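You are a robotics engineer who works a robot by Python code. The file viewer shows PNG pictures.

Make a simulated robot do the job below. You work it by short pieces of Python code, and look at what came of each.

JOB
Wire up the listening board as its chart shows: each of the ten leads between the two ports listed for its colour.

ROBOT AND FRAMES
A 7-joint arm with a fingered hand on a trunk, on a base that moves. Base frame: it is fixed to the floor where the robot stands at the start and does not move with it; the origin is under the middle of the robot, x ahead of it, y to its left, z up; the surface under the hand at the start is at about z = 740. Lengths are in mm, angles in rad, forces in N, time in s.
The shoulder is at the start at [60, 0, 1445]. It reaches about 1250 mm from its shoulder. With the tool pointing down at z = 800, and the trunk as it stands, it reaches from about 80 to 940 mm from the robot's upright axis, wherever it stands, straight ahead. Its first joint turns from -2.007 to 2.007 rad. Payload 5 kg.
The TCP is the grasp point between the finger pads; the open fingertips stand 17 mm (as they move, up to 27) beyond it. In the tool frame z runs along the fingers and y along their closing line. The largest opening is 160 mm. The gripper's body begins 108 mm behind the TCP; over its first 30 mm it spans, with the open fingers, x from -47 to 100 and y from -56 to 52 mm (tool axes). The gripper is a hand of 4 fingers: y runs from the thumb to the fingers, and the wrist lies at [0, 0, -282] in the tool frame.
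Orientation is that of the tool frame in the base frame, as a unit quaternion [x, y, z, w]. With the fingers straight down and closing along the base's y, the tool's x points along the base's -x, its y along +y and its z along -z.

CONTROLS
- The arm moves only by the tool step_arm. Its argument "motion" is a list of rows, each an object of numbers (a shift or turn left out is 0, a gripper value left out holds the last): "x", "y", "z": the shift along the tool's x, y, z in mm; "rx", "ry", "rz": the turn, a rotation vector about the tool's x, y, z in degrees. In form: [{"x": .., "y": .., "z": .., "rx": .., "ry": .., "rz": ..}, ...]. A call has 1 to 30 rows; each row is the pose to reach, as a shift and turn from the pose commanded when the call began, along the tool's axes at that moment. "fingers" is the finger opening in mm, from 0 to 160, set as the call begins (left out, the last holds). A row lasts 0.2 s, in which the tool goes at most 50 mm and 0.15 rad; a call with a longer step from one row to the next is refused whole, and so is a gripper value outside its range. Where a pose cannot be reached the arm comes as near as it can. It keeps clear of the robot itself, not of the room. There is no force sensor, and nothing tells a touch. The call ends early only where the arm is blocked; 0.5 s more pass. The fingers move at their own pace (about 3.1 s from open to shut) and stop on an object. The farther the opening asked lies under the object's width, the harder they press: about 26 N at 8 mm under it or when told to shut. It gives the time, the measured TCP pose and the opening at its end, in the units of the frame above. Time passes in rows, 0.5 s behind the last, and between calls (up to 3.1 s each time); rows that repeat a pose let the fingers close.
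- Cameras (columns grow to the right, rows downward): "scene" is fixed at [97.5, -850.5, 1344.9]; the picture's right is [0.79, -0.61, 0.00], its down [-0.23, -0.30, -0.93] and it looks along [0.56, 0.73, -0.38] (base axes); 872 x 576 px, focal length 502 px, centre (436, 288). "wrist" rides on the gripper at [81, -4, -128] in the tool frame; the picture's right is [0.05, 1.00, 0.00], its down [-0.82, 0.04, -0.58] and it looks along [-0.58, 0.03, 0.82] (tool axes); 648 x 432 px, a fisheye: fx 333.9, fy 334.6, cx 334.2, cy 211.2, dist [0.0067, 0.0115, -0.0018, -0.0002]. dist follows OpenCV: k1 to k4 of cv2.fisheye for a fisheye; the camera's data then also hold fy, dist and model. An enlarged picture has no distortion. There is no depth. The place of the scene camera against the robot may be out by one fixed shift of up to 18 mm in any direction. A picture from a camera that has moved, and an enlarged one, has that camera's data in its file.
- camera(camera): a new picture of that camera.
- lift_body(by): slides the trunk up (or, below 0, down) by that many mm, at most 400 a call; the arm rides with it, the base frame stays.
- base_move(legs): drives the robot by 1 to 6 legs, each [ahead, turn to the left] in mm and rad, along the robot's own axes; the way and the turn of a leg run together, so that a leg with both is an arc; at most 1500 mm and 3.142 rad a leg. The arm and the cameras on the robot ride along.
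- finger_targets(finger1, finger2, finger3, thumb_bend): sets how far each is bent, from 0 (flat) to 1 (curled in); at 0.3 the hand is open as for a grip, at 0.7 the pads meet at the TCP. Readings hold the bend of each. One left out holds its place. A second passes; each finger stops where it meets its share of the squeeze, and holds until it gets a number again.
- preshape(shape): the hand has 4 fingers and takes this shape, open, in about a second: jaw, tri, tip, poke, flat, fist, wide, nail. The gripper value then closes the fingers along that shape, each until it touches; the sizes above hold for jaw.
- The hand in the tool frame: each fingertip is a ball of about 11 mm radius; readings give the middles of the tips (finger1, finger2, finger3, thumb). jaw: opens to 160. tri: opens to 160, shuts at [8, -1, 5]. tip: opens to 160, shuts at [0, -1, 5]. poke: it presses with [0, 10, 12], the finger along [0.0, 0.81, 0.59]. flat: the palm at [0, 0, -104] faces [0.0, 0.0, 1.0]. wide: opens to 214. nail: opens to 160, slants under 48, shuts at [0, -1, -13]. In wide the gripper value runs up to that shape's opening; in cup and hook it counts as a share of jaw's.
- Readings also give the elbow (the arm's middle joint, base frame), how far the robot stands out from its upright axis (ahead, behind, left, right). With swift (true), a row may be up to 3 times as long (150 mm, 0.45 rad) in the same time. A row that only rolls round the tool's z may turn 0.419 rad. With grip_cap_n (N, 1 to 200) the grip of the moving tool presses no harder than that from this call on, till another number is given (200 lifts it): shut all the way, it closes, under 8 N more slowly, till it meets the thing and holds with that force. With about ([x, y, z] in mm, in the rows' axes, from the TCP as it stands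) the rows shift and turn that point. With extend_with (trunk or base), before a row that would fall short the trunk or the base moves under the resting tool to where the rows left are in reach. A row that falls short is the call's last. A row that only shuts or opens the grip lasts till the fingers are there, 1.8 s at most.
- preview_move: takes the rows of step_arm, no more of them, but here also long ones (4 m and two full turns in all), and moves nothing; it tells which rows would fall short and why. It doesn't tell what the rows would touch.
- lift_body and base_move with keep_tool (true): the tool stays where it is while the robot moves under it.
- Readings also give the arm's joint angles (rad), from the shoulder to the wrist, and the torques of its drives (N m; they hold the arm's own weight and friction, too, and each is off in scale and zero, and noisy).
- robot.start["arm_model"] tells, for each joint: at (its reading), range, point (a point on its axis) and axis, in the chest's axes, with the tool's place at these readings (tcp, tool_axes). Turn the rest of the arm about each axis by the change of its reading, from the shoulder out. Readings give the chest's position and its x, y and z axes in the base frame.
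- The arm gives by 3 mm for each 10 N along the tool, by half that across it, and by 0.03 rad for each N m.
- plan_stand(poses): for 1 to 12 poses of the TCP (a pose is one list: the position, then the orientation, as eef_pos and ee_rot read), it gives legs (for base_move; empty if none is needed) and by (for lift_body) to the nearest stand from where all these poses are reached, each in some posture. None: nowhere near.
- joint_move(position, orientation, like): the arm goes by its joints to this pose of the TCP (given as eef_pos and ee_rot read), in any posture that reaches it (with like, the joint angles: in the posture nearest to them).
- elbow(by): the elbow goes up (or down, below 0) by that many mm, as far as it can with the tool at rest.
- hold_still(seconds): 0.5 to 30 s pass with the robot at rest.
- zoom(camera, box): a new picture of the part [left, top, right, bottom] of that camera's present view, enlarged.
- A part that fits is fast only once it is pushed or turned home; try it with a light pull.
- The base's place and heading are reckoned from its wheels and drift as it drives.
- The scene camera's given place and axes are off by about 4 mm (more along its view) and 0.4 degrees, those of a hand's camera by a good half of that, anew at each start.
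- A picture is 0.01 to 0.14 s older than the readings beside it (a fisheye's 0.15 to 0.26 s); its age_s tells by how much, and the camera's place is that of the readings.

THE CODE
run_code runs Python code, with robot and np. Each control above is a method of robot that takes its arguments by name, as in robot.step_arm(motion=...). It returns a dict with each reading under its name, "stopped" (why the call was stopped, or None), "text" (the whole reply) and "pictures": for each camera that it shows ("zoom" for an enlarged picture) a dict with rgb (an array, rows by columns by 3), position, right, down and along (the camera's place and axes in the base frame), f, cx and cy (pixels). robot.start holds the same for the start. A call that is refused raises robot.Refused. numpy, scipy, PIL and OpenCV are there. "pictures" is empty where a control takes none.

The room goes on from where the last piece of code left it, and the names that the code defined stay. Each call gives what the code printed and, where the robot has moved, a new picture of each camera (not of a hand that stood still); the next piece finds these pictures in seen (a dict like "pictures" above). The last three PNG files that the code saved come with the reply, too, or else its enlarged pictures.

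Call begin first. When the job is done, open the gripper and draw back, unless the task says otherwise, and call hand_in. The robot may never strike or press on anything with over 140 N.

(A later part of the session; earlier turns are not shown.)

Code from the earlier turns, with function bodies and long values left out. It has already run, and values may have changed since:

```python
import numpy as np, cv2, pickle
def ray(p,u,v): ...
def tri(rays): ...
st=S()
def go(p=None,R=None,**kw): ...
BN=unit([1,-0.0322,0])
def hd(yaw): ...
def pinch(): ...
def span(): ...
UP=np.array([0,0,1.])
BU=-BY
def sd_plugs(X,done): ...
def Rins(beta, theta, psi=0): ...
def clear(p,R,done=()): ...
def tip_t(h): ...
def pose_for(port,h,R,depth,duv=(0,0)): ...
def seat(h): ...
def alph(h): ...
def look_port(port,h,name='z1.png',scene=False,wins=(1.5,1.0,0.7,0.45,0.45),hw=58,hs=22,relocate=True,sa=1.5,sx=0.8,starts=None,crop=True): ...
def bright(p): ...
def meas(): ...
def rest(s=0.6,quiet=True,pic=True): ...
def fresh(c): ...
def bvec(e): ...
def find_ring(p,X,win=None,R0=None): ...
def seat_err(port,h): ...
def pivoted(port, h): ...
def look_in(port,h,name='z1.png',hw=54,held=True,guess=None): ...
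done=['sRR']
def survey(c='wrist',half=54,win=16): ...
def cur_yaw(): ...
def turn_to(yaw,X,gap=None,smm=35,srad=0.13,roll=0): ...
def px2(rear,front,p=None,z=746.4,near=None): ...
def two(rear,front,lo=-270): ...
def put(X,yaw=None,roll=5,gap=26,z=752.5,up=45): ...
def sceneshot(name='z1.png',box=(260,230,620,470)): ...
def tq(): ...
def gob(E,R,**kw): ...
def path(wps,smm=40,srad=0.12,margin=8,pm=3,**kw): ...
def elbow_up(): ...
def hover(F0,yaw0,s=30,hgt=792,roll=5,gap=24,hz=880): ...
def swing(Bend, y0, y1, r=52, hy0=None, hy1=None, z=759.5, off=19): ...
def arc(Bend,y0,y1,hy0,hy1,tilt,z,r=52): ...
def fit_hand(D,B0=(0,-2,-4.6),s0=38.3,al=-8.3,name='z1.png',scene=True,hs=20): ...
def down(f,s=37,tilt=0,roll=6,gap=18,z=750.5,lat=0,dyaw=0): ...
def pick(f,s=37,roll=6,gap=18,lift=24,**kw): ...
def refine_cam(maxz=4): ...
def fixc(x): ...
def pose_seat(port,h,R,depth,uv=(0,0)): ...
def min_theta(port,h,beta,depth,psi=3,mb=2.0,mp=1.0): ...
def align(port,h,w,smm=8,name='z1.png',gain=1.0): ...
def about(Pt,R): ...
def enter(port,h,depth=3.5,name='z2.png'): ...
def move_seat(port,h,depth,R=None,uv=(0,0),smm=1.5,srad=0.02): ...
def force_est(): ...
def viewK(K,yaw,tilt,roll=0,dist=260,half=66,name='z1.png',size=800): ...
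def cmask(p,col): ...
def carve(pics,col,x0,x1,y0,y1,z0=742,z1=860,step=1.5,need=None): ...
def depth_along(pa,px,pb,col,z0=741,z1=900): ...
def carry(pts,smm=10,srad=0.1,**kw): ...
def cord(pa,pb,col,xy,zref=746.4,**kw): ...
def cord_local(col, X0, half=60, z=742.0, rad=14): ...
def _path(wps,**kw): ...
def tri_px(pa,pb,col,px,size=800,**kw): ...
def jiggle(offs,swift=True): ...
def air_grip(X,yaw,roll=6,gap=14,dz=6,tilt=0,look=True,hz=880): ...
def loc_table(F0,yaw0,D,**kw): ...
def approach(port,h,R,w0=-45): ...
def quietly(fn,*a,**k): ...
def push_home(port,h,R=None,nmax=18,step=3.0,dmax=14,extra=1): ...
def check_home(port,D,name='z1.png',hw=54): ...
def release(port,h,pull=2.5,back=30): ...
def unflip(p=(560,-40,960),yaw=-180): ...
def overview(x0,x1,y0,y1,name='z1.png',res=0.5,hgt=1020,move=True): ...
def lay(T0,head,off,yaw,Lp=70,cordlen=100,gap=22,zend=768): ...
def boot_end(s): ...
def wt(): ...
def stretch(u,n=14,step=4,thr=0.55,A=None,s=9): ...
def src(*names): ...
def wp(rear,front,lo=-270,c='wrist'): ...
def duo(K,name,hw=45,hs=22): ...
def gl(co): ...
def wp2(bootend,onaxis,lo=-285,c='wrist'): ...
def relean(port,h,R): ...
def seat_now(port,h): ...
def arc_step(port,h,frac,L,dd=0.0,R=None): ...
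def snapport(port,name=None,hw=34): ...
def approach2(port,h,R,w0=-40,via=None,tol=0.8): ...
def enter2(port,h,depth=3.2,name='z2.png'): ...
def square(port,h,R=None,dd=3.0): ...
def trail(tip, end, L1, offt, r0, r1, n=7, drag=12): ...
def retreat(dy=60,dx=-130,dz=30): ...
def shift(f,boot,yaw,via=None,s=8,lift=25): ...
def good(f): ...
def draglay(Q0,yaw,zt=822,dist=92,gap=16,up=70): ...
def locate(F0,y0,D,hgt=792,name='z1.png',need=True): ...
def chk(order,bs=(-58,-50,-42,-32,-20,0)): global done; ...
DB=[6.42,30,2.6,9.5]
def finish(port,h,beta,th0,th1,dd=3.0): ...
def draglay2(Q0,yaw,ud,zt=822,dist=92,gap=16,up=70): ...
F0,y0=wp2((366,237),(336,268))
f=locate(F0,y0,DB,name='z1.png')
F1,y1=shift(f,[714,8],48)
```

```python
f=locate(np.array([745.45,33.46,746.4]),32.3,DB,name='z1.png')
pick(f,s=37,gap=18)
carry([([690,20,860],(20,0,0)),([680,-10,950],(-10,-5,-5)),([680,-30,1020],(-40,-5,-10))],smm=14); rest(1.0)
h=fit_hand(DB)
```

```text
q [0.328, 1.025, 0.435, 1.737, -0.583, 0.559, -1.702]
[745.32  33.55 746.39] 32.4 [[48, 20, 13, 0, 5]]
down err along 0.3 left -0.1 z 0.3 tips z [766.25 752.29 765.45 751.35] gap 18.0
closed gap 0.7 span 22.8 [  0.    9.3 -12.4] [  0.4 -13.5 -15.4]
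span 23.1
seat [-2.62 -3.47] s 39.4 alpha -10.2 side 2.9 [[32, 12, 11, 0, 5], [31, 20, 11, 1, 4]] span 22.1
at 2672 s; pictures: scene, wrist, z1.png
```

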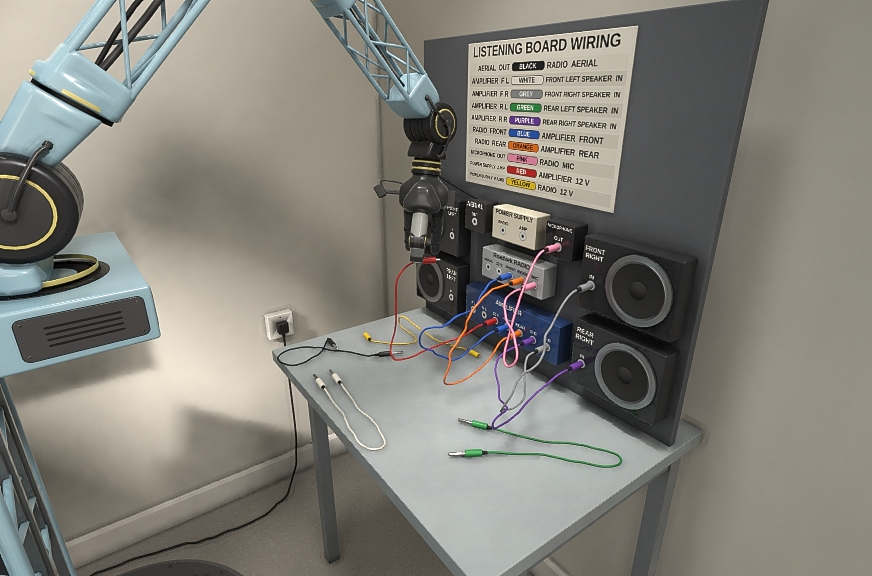

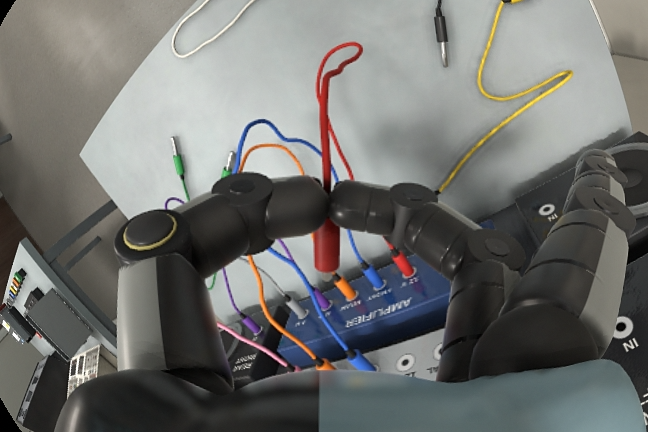

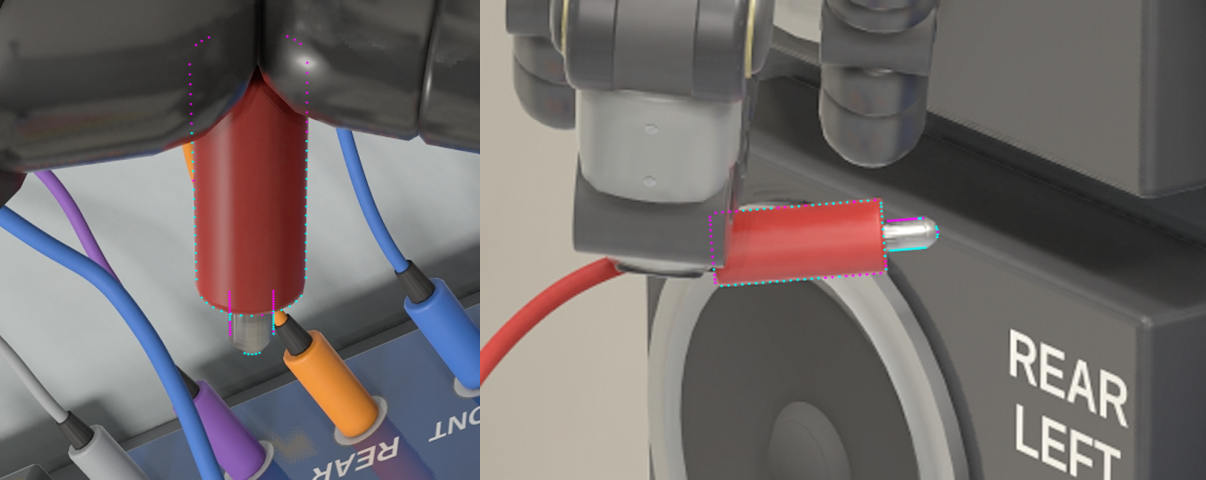

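```python
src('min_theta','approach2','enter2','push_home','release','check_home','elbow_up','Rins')
port='pAMP'
for beta in (-10,-20,-30):
    print(beta,[min_theta(port,h,beta,d) for d in (5,9.5)])
```

```text
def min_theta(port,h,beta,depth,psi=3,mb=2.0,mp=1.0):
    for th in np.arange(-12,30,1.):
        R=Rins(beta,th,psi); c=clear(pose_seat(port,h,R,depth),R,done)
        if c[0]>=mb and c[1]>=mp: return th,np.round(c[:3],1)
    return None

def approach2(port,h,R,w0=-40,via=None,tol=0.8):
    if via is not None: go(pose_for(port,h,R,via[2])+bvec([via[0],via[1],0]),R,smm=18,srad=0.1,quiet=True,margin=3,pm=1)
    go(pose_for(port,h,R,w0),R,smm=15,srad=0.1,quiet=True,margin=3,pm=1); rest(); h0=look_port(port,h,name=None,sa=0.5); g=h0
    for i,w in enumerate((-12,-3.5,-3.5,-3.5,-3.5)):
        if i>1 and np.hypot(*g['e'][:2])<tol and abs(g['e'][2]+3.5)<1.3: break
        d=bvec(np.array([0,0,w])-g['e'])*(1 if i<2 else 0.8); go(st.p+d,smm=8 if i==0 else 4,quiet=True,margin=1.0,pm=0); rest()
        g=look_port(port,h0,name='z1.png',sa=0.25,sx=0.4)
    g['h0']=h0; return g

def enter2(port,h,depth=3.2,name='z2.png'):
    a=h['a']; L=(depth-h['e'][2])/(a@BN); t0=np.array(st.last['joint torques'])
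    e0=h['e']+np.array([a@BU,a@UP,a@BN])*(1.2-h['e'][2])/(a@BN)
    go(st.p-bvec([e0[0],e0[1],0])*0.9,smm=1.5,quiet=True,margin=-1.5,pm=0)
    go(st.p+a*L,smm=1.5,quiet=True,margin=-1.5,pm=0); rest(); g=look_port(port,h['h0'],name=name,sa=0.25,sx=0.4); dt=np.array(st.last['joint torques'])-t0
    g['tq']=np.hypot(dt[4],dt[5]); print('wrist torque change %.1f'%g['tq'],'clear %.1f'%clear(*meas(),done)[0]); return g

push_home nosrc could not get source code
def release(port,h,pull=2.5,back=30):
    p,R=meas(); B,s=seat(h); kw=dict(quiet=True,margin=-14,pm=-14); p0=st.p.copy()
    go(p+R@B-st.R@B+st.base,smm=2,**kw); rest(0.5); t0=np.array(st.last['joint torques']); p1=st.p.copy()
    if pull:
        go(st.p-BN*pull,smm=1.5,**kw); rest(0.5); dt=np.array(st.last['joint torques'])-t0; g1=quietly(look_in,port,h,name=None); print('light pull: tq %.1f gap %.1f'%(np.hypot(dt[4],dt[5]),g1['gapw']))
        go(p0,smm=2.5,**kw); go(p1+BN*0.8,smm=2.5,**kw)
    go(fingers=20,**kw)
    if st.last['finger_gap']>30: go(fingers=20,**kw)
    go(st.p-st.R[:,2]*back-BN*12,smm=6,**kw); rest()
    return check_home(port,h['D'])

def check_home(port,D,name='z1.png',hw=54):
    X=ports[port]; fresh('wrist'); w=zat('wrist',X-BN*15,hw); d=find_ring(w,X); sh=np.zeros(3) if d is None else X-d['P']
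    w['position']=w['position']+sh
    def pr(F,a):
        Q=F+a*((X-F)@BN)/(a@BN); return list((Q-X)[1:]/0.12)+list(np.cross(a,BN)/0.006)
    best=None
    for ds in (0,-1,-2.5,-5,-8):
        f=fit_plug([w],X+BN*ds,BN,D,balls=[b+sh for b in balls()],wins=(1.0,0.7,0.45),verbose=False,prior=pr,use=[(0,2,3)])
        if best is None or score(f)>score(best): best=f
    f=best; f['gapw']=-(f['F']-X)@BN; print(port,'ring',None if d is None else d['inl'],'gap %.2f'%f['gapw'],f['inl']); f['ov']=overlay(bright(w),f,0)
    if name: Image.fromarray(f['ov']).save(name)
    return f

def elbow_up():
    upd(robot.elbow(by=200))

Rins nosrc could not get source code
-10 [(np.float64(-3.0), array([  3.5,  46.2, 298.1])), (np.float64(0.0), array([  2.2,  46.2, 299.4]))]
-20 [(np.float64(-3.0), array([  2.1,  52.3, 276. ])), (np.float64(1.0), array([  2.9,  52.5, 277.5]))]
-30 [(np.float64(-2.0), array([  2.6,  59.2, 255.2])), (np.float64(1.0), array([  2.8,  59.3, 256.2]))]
at 2672 s; pictures: none, as the robot has not moved
```

```python
beta=-20
elbow_up()
h=approach2(port,h,Rins(beta,-1.5,3),w0=-28,via=(-60,20,-35))
g=enter2(port,h,depth=3.8)
```

```text
ring 17.69/120 tip-port u,v,w [  0.59  -2.7  -28.73] axis u,v deg [-7.54  6.66] | seat [-2.29 -3.46] s 39.3 alpha -10.5 side 1.9 shift [-0.22 -0.85 -0.45] [[32, 21, 11, 0, 5]] span 22.1
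ring 17.71/120 tip-port u,v,w [  0.45   0.16 -13.74] axis u,v deg [-7.48  6.61] | seat [-2.25 -3.46] s 39.2 alpha -10.5 side 1.8 shift [-1.16 -0.52 -0.31] [[31, 13, 10, 0, 5]] span 22.1
ring 17.88/108 tip-port u,v,w [-0.3   0.11 -3.84] axis u,v deg [-7.75  6.54] | seat [-2.33 -3.47] s 39.2 alpha -10.6 side 2.0 shift [-1.45 -1.02  0.42] [[31, 15, 12, 0, 5]] span 22.1
ring 17.83/89 tip-port u,v,w [-0.17  0.26  2.34] axis u,v deg [-8.16  6.21] | seat [-2.28 -3.43] s 38.5 alpha -10.4 side 2.5 shift [-0.64  0.2   0.22] [[30, 20, 13, 0, 2]] span 22.1
wrist torque change 1.0 clear 4.8
at 2683 s; pictures: scene, wrist, z1.png, z2.png
```

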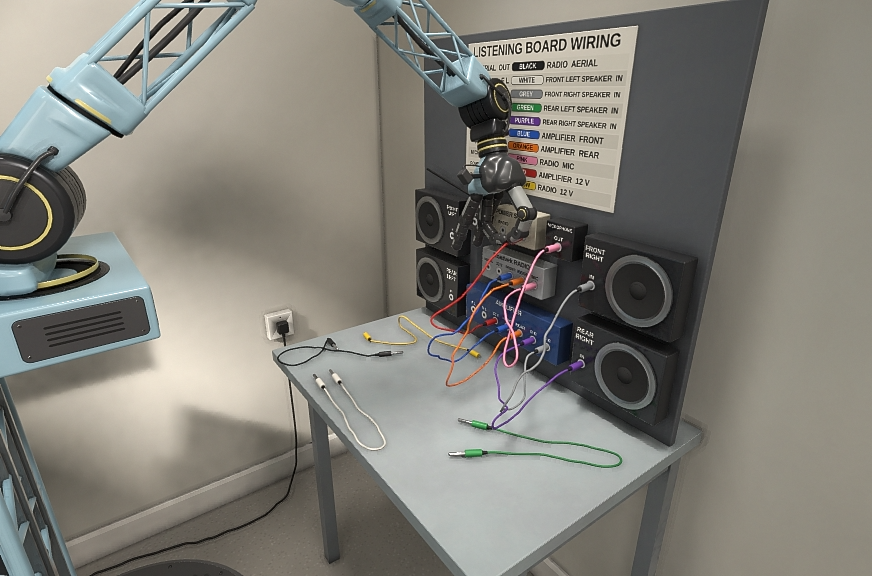

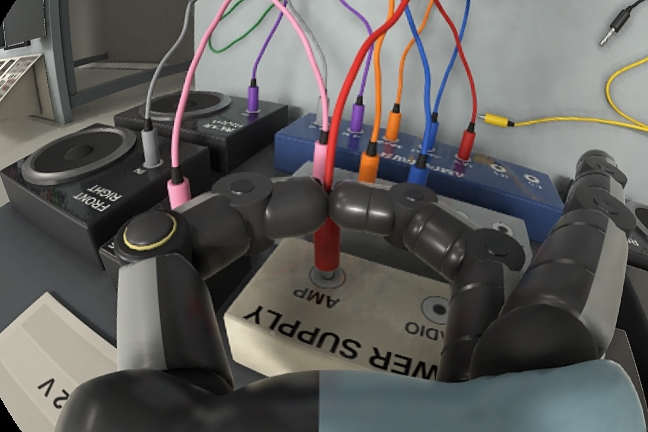

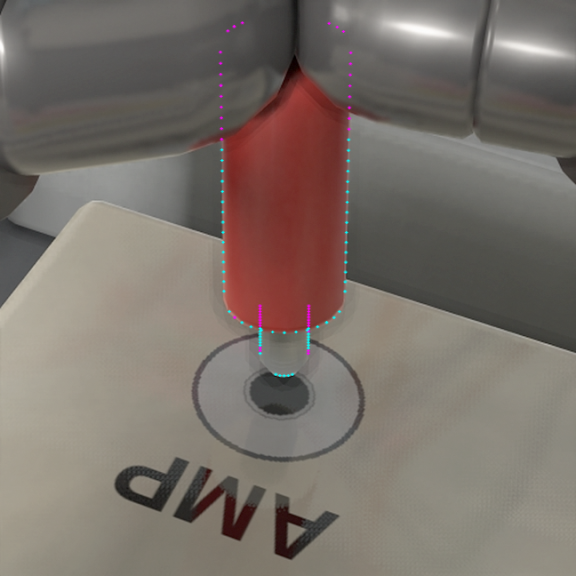

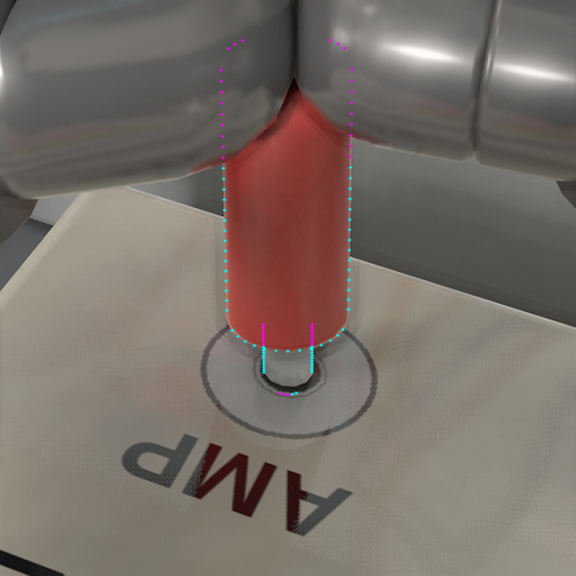

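```python
h=g; g=finish(port,h,beta,0,4,dd=2)
```

```text
seat [  4.    -1.81 -43.01] clear 5.1 [-2.16, -42.67, 3.59, -14.15, -0.82, -0.48, -0.22] defl [-2.3  -2.17 -1.85] span 22.1
seat [ -0.47  -1.24 -43.15] clear 5.0 [-2.73, -43.66, 4.21, -15.32, -0.8, -1.35, -0.28] defl [-3.22 -1.67 -3.09] span 22.1
ring 81 body gap 5.7 axis u,v deg [0.15 3.08] seat u,v,w [  0.41  -2.06 -43.37] s 37.7 [[26, 0, 13, 0, 0]] span 22.1
start gap 4.6 axis [0.88 2.43] [[23, 0, 13, 0, 0]]
gap 4.2 give 3.7 seat [ -0.22   1.71 -42.67] tq 1.1 clear [ 8.5 54.4] inl [24, 12] span 22.5
gap 1.3 give 2.7 seat [  0.39  -0.08 -38.75] tq 1.3 clear [ 4.8 53.2] inl [23, 13] span 22.5
gap 0.0 give 4.9 seat [ -0.28   0.5  -37.92] tq 1.7 clear [ 3.8 53.4] inl [24, 12] span 22.5
gap -0.3 give 5.8 seat [  0.85  -0.43 -36.89] tq 3.0 clear [ 3.2 52. ] inl [23, 13] span 22.5
light pull: tq 0.2 gap 0.3
pAMP ring 75 gap 0.01 [[48, 0, 12, 0, 0]]
['sRR', 'aFR', 'aRR', 'sFR', 'rMIC', 'MIC', 'aREAR', 'rREAR', 'aFRONT', 'rFRONT', 'a12', 'pAMP']
at 2701 s; pictures: scene, wrist, z3.png, z1.png
```

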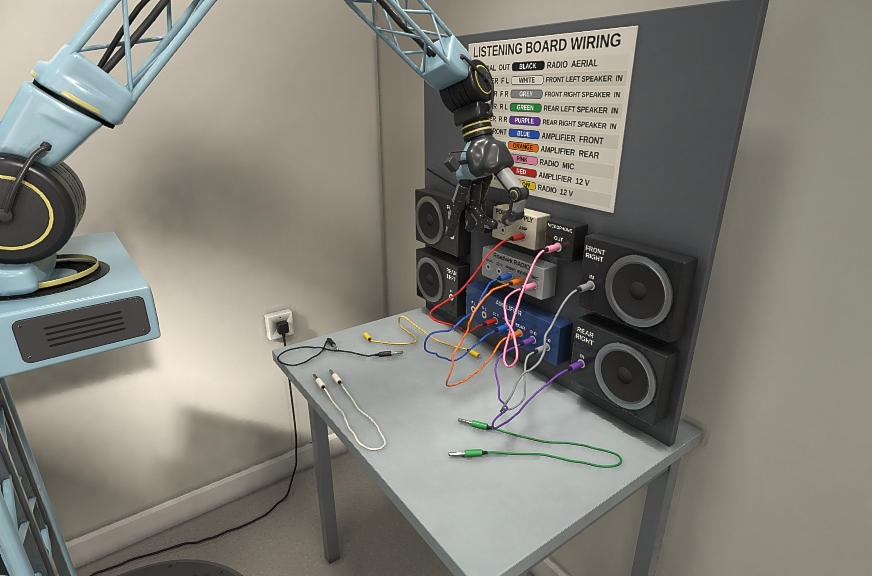

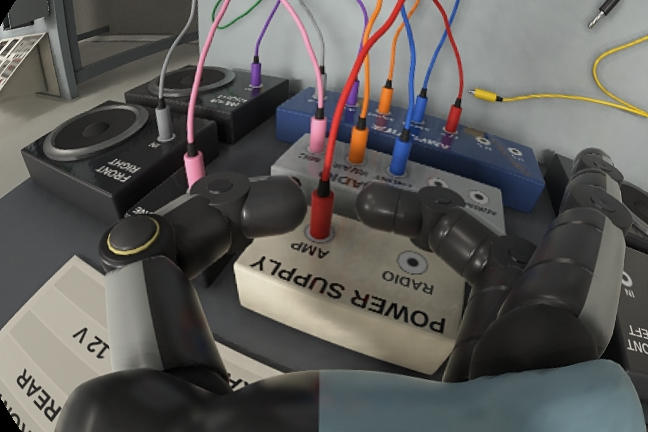

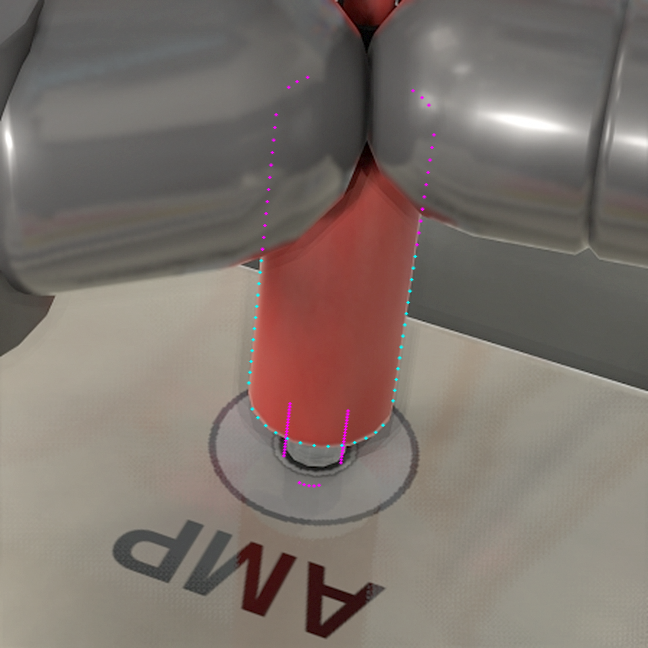

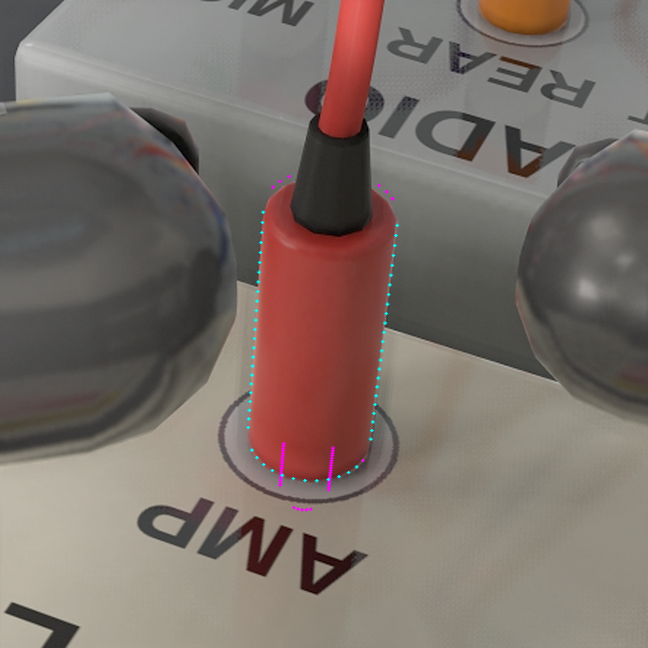

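```python
retreat(dy=70,dx=-130)
z=overview(480,860,-80,270,hgt=1020)
```

```text
at 2713 s; pictures: scene, wrist, z1.png
```

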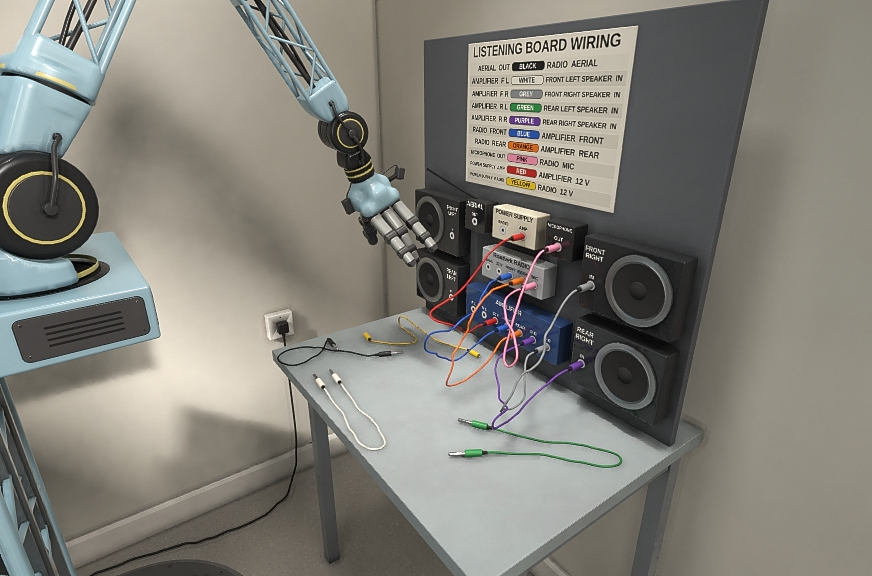

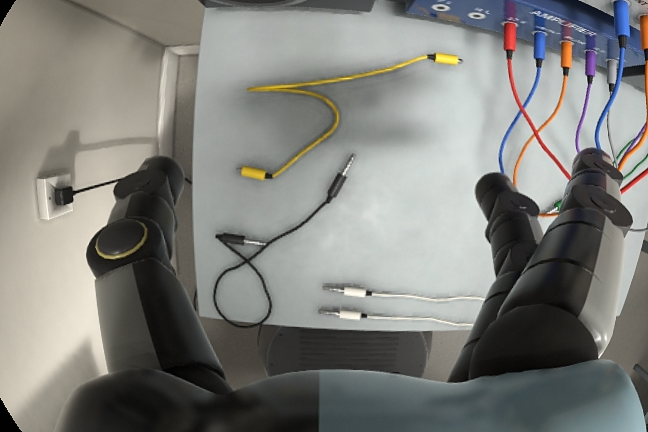

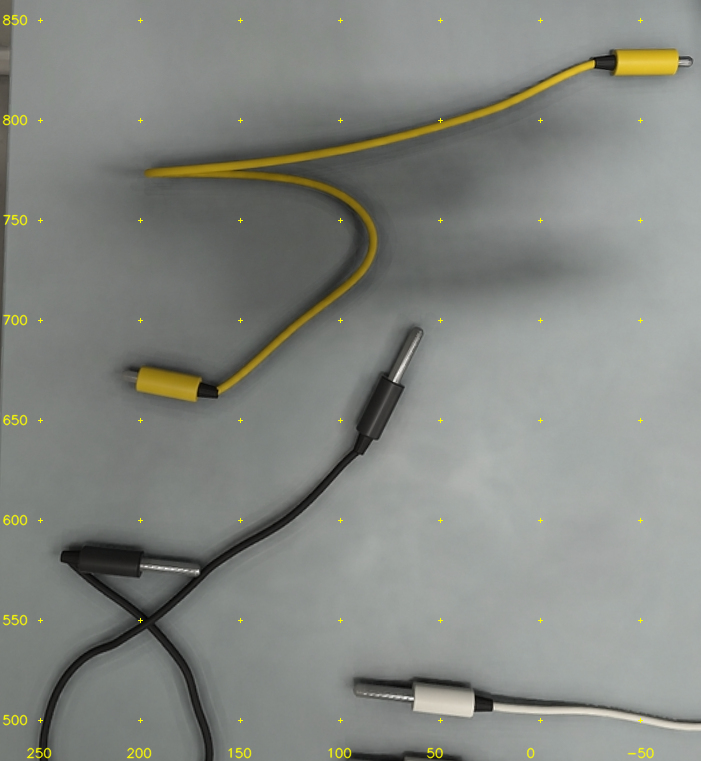

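```python
F0,y0=two((664,161),(671,201),lo=-286)
f=locate(F0,y0,DB,name='z2.png')
F1,y1=shift(f,[662,163],-229)
f=locate(F1,y1,DB,name='z1.png',need=False)
```

```text
q [-0.771, 1.098, -0.681, 1.801, 1.051, 0.759, 2.779]
[669.7  200.69 746.38] 79.0 [[48, 21, 13, 0, 5]]
down err along -1.3 left 0.4 z -1.0 tips z [767.38 753.86 766.93 751.02] gap 19.0
closed gap 6.7 span 26.9 [  0.5  11.  -13.1] [  0.5 -15.9 -14.5]
26.9
q [-0.719, 1.038, -0.557, 1.826, 0.836, 0.62, 2.065]
[634.12 193.96 746.38] 123.8 [[47, 6, 13, 1, 5]]
at 2738 s; pictures: scene, wrist, z2.png, z1.png
```

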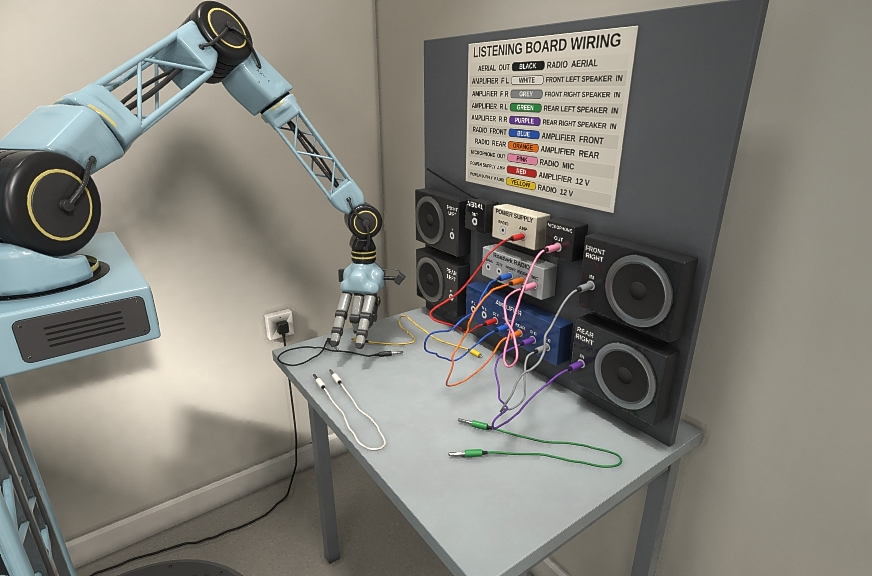

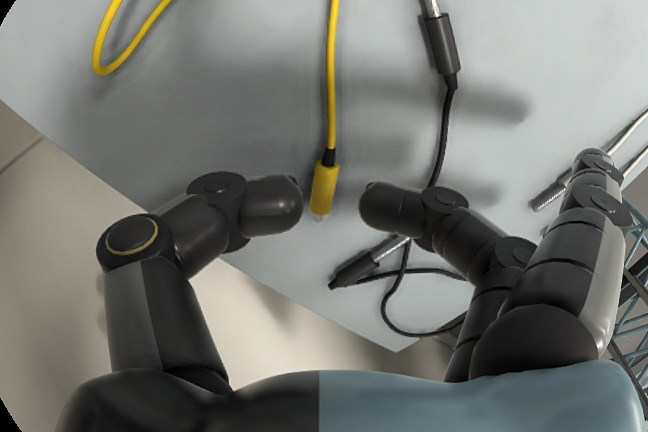

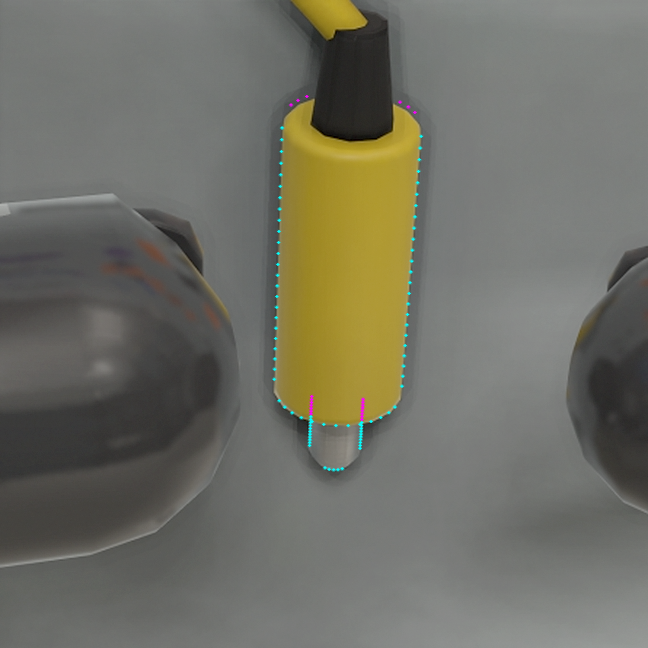

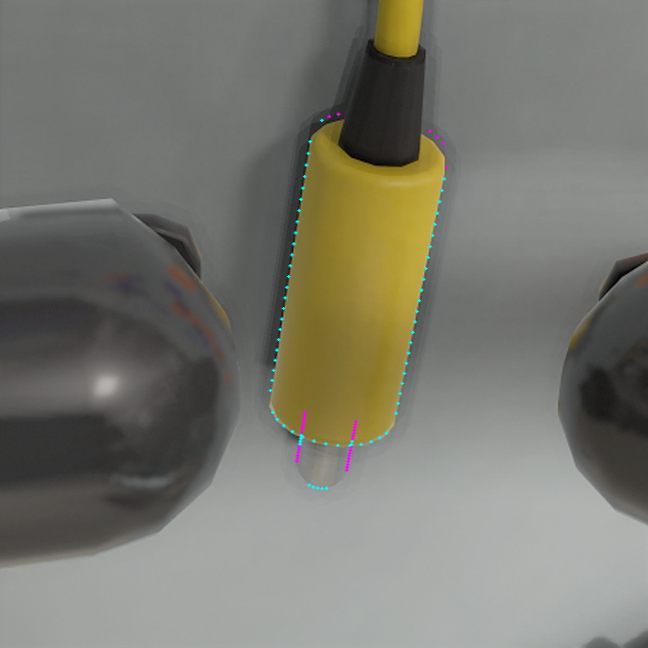

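```python
pick(f,s=37,gap=18)
carry([([665,160,860],(-236,0,0)),([670,160,980],(-190,0,0)),([680,160,1100],(-140,0,0)),([685,170,1220],(-90,0,0)),([685,180,1320],(-60,0,0))],smm=18,srad=0.12); rest(2.0)
print(span(),pinch(),st.last['joint angles'])
```

```text
down err along 1.0 left 0.2 z 1.1 tips z [763.46 753.32 765.06 752.87] gap 17.8
closed gap 0.0 span 21.0 [ -0.4   6.6 -11.1] [ -0.1 -14.4 -15. ]
span 20.4
20.4 [ 682.35  180.47 1316.88] [-0.429, 0.312, -0.19, 1.536, 0.058, 1.299, -0.295]
at 2757 s; pictures: scene, wrist
```

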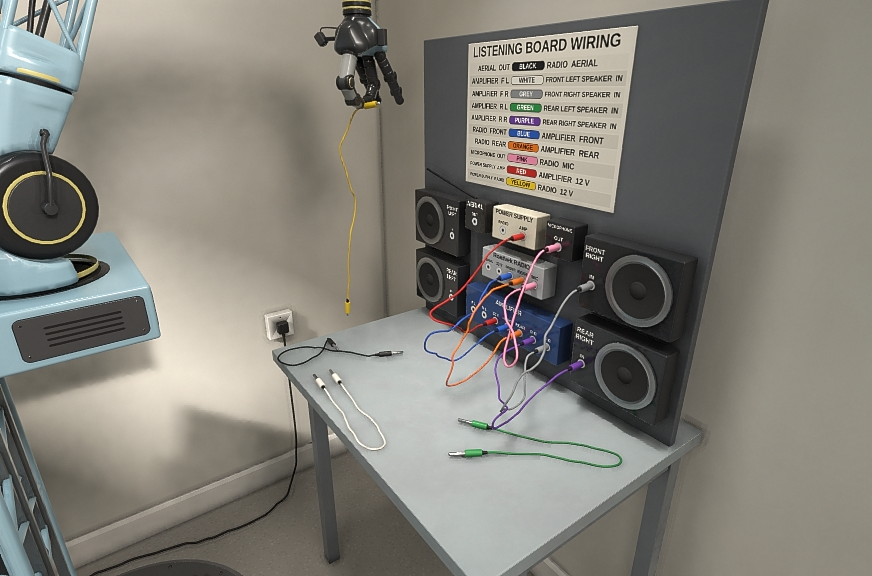

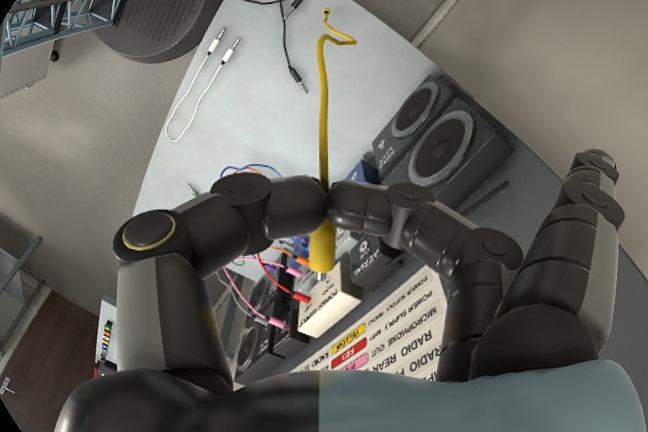

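```python
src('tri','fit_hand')
h=fit_hand(DB)
T=tri([(seen['scene'],348,315),(seen['wrist'],327,12)]) if False else None
o1,d1=seen['scene']['position'],ray(seen['scene'],348,315); print(d1)
```

```text
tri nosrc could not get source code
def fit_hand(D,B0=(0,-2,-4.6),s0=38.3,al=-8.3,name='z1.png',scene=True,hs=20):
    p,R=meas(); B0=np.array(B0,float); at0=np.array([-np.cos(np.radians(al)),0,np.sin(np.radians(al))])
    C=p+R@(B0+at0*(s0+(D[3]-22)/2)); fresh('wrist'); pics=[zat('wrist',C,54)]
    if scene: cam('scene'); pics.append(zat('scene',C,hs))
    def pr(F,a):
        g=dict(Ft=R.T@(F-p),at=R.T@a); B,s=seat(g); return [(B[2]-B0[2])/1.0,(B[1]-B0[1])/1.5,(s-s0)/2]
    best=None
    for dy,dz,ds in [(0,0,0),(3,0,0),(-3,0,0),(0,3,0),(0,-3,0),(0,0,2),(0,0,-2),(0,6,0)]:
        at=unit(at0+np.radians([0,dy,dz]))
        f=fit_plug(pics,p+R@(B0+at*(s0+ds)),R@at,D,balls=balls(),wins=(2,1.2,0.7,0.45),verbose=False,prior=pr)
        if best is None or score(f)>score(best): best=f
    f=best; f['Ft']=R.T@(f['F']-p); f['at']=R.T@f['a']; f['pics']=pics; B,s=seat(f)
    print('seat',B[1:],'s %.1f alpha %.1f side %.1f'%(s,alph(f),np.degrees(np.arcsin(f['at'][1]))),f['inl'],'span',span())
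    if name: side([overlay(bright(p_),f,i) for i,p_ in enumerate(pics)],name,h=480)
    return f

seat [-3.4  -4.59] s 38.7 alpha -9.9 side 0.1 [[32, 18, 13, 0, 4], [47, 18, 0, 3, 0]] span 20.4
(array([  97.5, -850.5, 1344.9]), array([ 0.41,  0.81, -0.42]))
at 2759 s; pictures: z1.png
```

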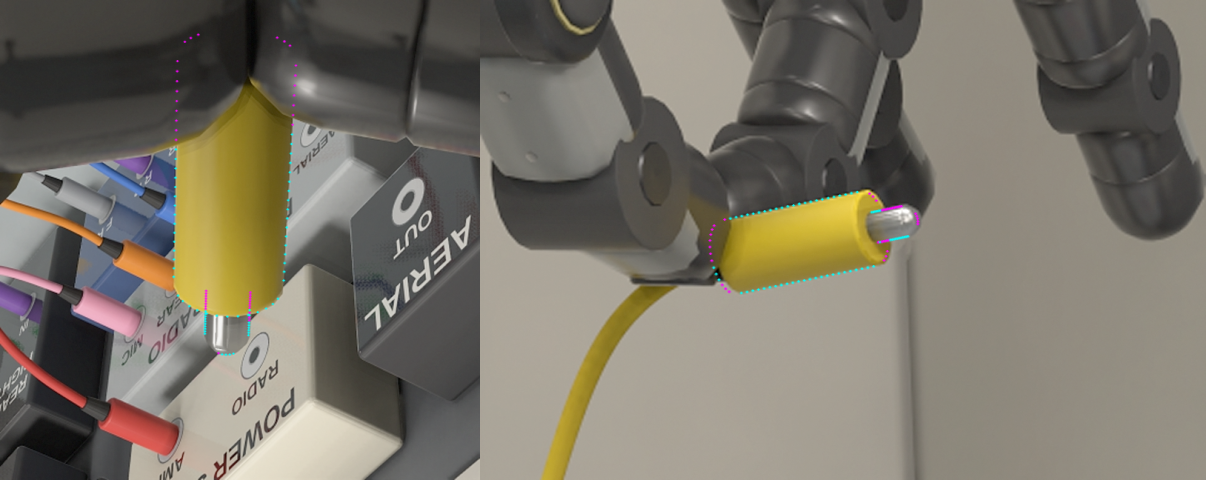

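```python
def tri2(a,b):
    A=np.zeros((3,3)); bb=np.zeros(3)
    for o,d in (a,b):
        M=np.eye(3)-np.outer(d,d); A+=M; bb+=M@o
    return np.linalg.solve(A,bb)
T=tri2(ray(seen['scene'],348,315),ray(seen['wrist'],327,12)); print(T,pinch()-T, st.R.T@(T-pinch()))
port='r12'
for beta in (-25,-32,-40):
    print(beta,[min_theta(port,h,beta,d) for d in (5,9.5)])
```

```text
[636.77 227.35 789.74] [ 45.58 -46.88 527.14] [ 63.39 -16.03 527.14]
-25 [(np.float64(11.0), array([  2.7,  12. , 163.8])), (np.float64(13.0), array([  2.8,  11.9, 162.6]))]
-32 [(np.float64(11.0), array([  2.7,  15.2, 150. ])), (np.float64(13.0), array([  2.8,  15.1, 148.9]))]
-40 [(np.float64(11.0), array([  2.7,  18.5, 135.5])), (np.float64(13.0), array([  2.8,  18.4, 134.5]))]
at 2759 s; pictures: none, as the robot has not moved
```

```python
trail((692,215),(690,-30,1040),527,np.array([63,-16,0]),(-40,0,0),(-40,-5,-10))
h=fit_hand(DB)
```

```text
seat [-3.47 -4.35] s 38.9 alpha -9.6 side 0.1 [[31, 20, 13, 0, 5], [26, 18, 0, 1, 5]] span 20.4
at 2770 s; pictures: scene, wrist, z1.png
```

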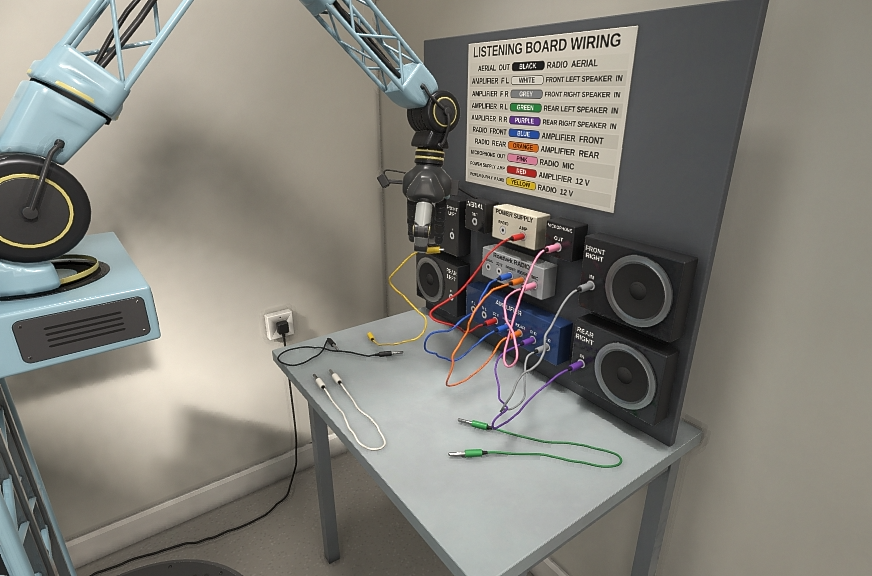

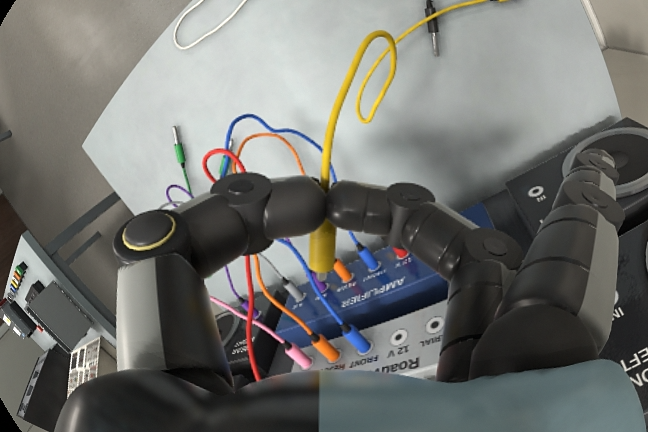

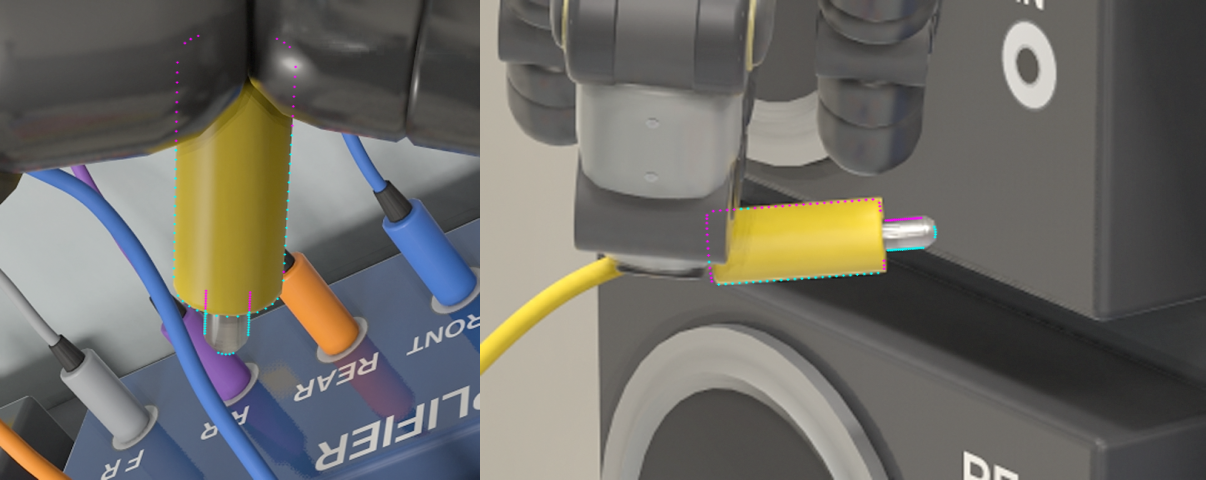

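```python
beta=-32
elbow_up()
h=approach2(port,h,Rins(beta,12,3),w0=-28,via=(-60,20,-35))
g=enter2(port,h,depth=3.8)
```

```text
ring 17.79/120 tip-port u,v,w [  0.48  -2.23 -30.39] axis u,v deg [-13.53  16.15] | seat [-3.53 -4.35] s 38.7 alpha -9.4 side -0.0 shift [-0.28  0.27  0.07] [[31, 18, 12, 0, 5]] span 20.4
ring 17.87/113 tip-port u,v,w [  0.75  -0.99 -12.34] axis u,v deg [-12.96  16.47] | seat [-3.22 -4.35] s 38.6 alpha -9.4 side -0.6 shift [-0.77 -0.84  0.52] [[32, 17, 13, 0, 5]] span 20.4
ring 17.85/100 tip-port u,v,w [-0.33  0.   -3.44] axis u,v deg [-12.89  16.67] | seat [-3.15 -4.35] s 38.7 alpha -9.4 side -0.7 shift [-0.11 -0.15  0.39] [[32, 19, 13, 0, 5]] span 20.4
Traceback (most recent call last):
  File "code323", line 4, in <module>
    g=enter2(port,h,depth=3.8)
  File "code264", line 12, in enter2
    go(st.p-bvec([e0[0],e0[1],0])*0.9,smm=1.5,quiet=True,margin=-1.5,pm=0)
    ~~^^^^^^^^^^^^^^^^^^^^^^^^^^^^^^^^^^^^^^^^^^^^^^^^^^^^^^^^^^^^^^^^^^^^
  File "code74", line 8, in path
    if (c[0]<margin and c[0]<c0[0]-0.3) or (c[1]<pm and c[1]<c0[1]-0.3): raise RuntimeError('clearance %s at %s'%(c,q))
                                                                         ^^^^^^^^^^^^^^^^^^^^^^^^^^^^^^^^^^^^^^^^^^^^^^
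RuntimeError: clearance (np.float64(7.598409285553732), np.float64(-0.4343018376254939), np.float64(137.84279712631292), array([ -59.,   -6., -128.])) at [ 809.81 -104.29  948.65]
at 2784 s; pictures: scene, wrist, z1.png
```

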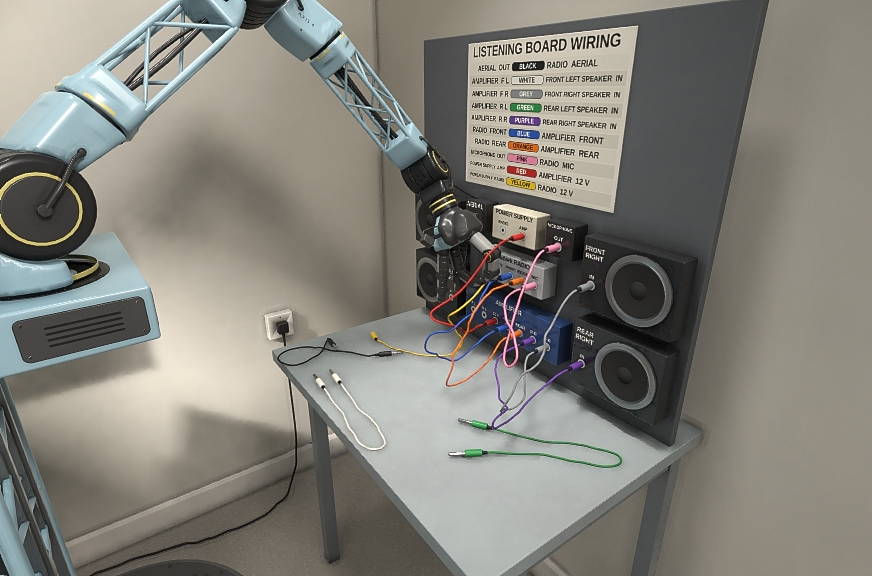

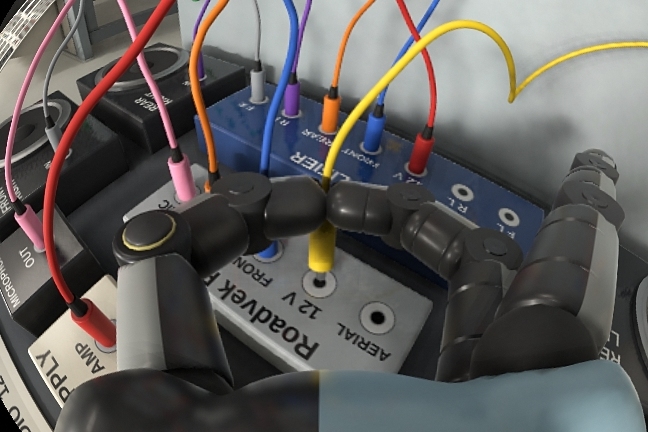

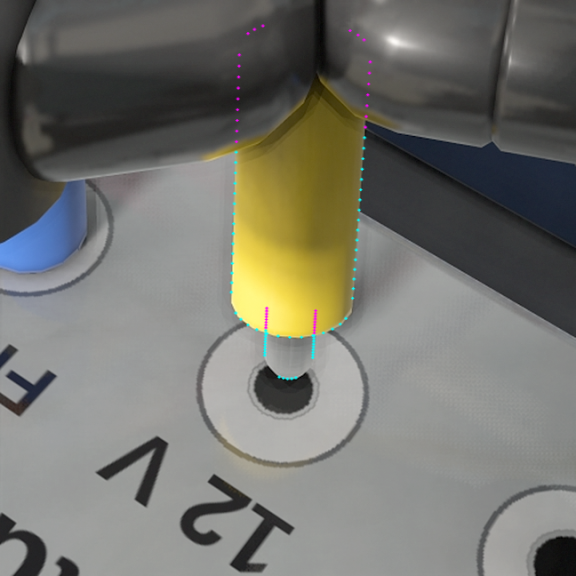

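```python
for b_ in (-32,-40,-46):
  for th in (10,12):
    for psi in (3,0,-4,7):
        R=Rins(b_,th,psi); a_=R@h['at']; c=[clear(pose_for(port,h,R,w),R,done) for w in (-3,4)]
        print(b_,th,psi,'axis',np.round(np.degrees([a_@BU,a_@UP]),1),np.round(c[0][:2],1),np.round(c[1][:2],1))
```

```text
-32 10 3 axis [-12.  15.] [5.7 0.9] [-1.3 -0.7]
-32 10 0 axis [-9.5 16.5] [5.8 2. ] [-1.2 -0. ]
-32 10 -4 axis [-6.1 18.6] [0.3 2.5] [-6.7 -0.3]
-32 10 7 axis [-15.3  12.8] [ 5.6 -0. ] [-1.4 -0.9]
-32 12 3 axis [-13.   16.6] [ 9.7 -0.6] [ 2.7 -2.3]
-32 12 0 axis [-10.5  18.1] [9.2 0.6] [ 2.2 -1.6]
-32 12 -4 axis [-7.1 20.2] [0.4 1. ] [-6.6 -2. ]
-32 12 7 axis [-16.3  14.4] [ 9.6 -1.5] [ 2.6 -2.5]
-40 10 3 axis [-14.   13.2] [5.7 4.1] [-1.3  2.8]
-40 10 0 axis [-11.7  15.1] [5.8 4.7] [-1.2  3. ]
-40 10 -4 axis [-8.7 17.6] [0.3 6. ] [-6.7  3.8]
-40 10 7 axis [-16.9  10.6] [5.6 2.9] [-1.4  2. ]
-40 12 3 axis [-15.2  14.6] [9.7 2.6] [2.7 1.2]
-40 12 0 axis [-12.9  16.5] [9.2 3.2] [2.2 1.4]
-40 12 -4 axis [-9.9 19. ] [0.4 4.5] [-6.6  2.2]
-40 12 7 axis [-18.1  12. ] [9.6 1.4] [2.6 0.5]
-46 10 3 axis [-15.3  11.6] [5.7 5.8] [-1.3  4.6]
-46 10 0 axis [-13.2  13.8] [5.8 6.7] [-1.2  5.2]
-46 10 -4 axis [-10.4  16.6] [0.3 7.7] [-6.7  5.7]
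-46 10 7 axis [-18.    8.8] [5.6 5.1] [-1.4  4.2]
-46 12 3 axis [-16.6  12.9] [9.7 4.3] [2.7 3. ]
-46 12 0 axis [-14.6  15.1] [9.2 5.2] [2.2 3.6]
-46 12 -4 axis [-11.8  17.9] [0.4 6.1] [-6.6  4.1]
-46 12 7 axis [-19.3  10.1] [9.6 3.6] [2.6 2.8]
at 2784 s; pictures: none, as the robot has not moved
```

```python
beta=-42
go(st.p-BN*15,smm=5,quiet=True,margin=0,pm=-1)
h=approach2(port,h,Rins(beta,11.5,1),w0=-22)
g=enter2(port,h,depth=3.8)
```

```text
ring 17.72/120 tip-port u,v,w [  1.42  -3.42 -24.23] axis u,v deg [-14.32  14.7 ] | seat [-3.49 -4.35] s 38.6 alpha -9.3 side 0.0 shift [-0.38 -1.44 -0.37] [[31, 19, 12, 0, 5]] span 20.4
ring 17.74/109 tip-port u,v,w [ -0.12  -0.36 -11.9 ] axis u,v deg [-13.89  15.07] | seat [-3.18 -4.35] s 38.6 alpha -9.2 side -0.7 shift [ 0.32 -0.79 -0.21] [[31, 18, 13, 0, 5]] span 20.4
ring 17.59/99 tip-port u,v,w [ 0.01  0.24 -2.93] axis u,v deg [-13.87  15.07] | seat [-3.18 -4.35] s 38.6 alpha -9.3 side -0.7 shift [ 1.05 -1.59 -0.92] [[31, 17, 13, 0, 5]] span 20.4
ring 17.78/88 tip-port u,v,w [-0.55  0.67  1.17] axis u,v deg [-14.16  14.52] | seat [-3.28 -4.29] s 37.6 alpha -9.1 side -0.2 shift [ 0.27 -0.5   0.  ] [[29, 21, 13, 0, 0]] span 20.4
wrist torque change 1.0 clear 3.9
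at 2796 s; pictures: scene, wrist, z1.png, z2.png
```

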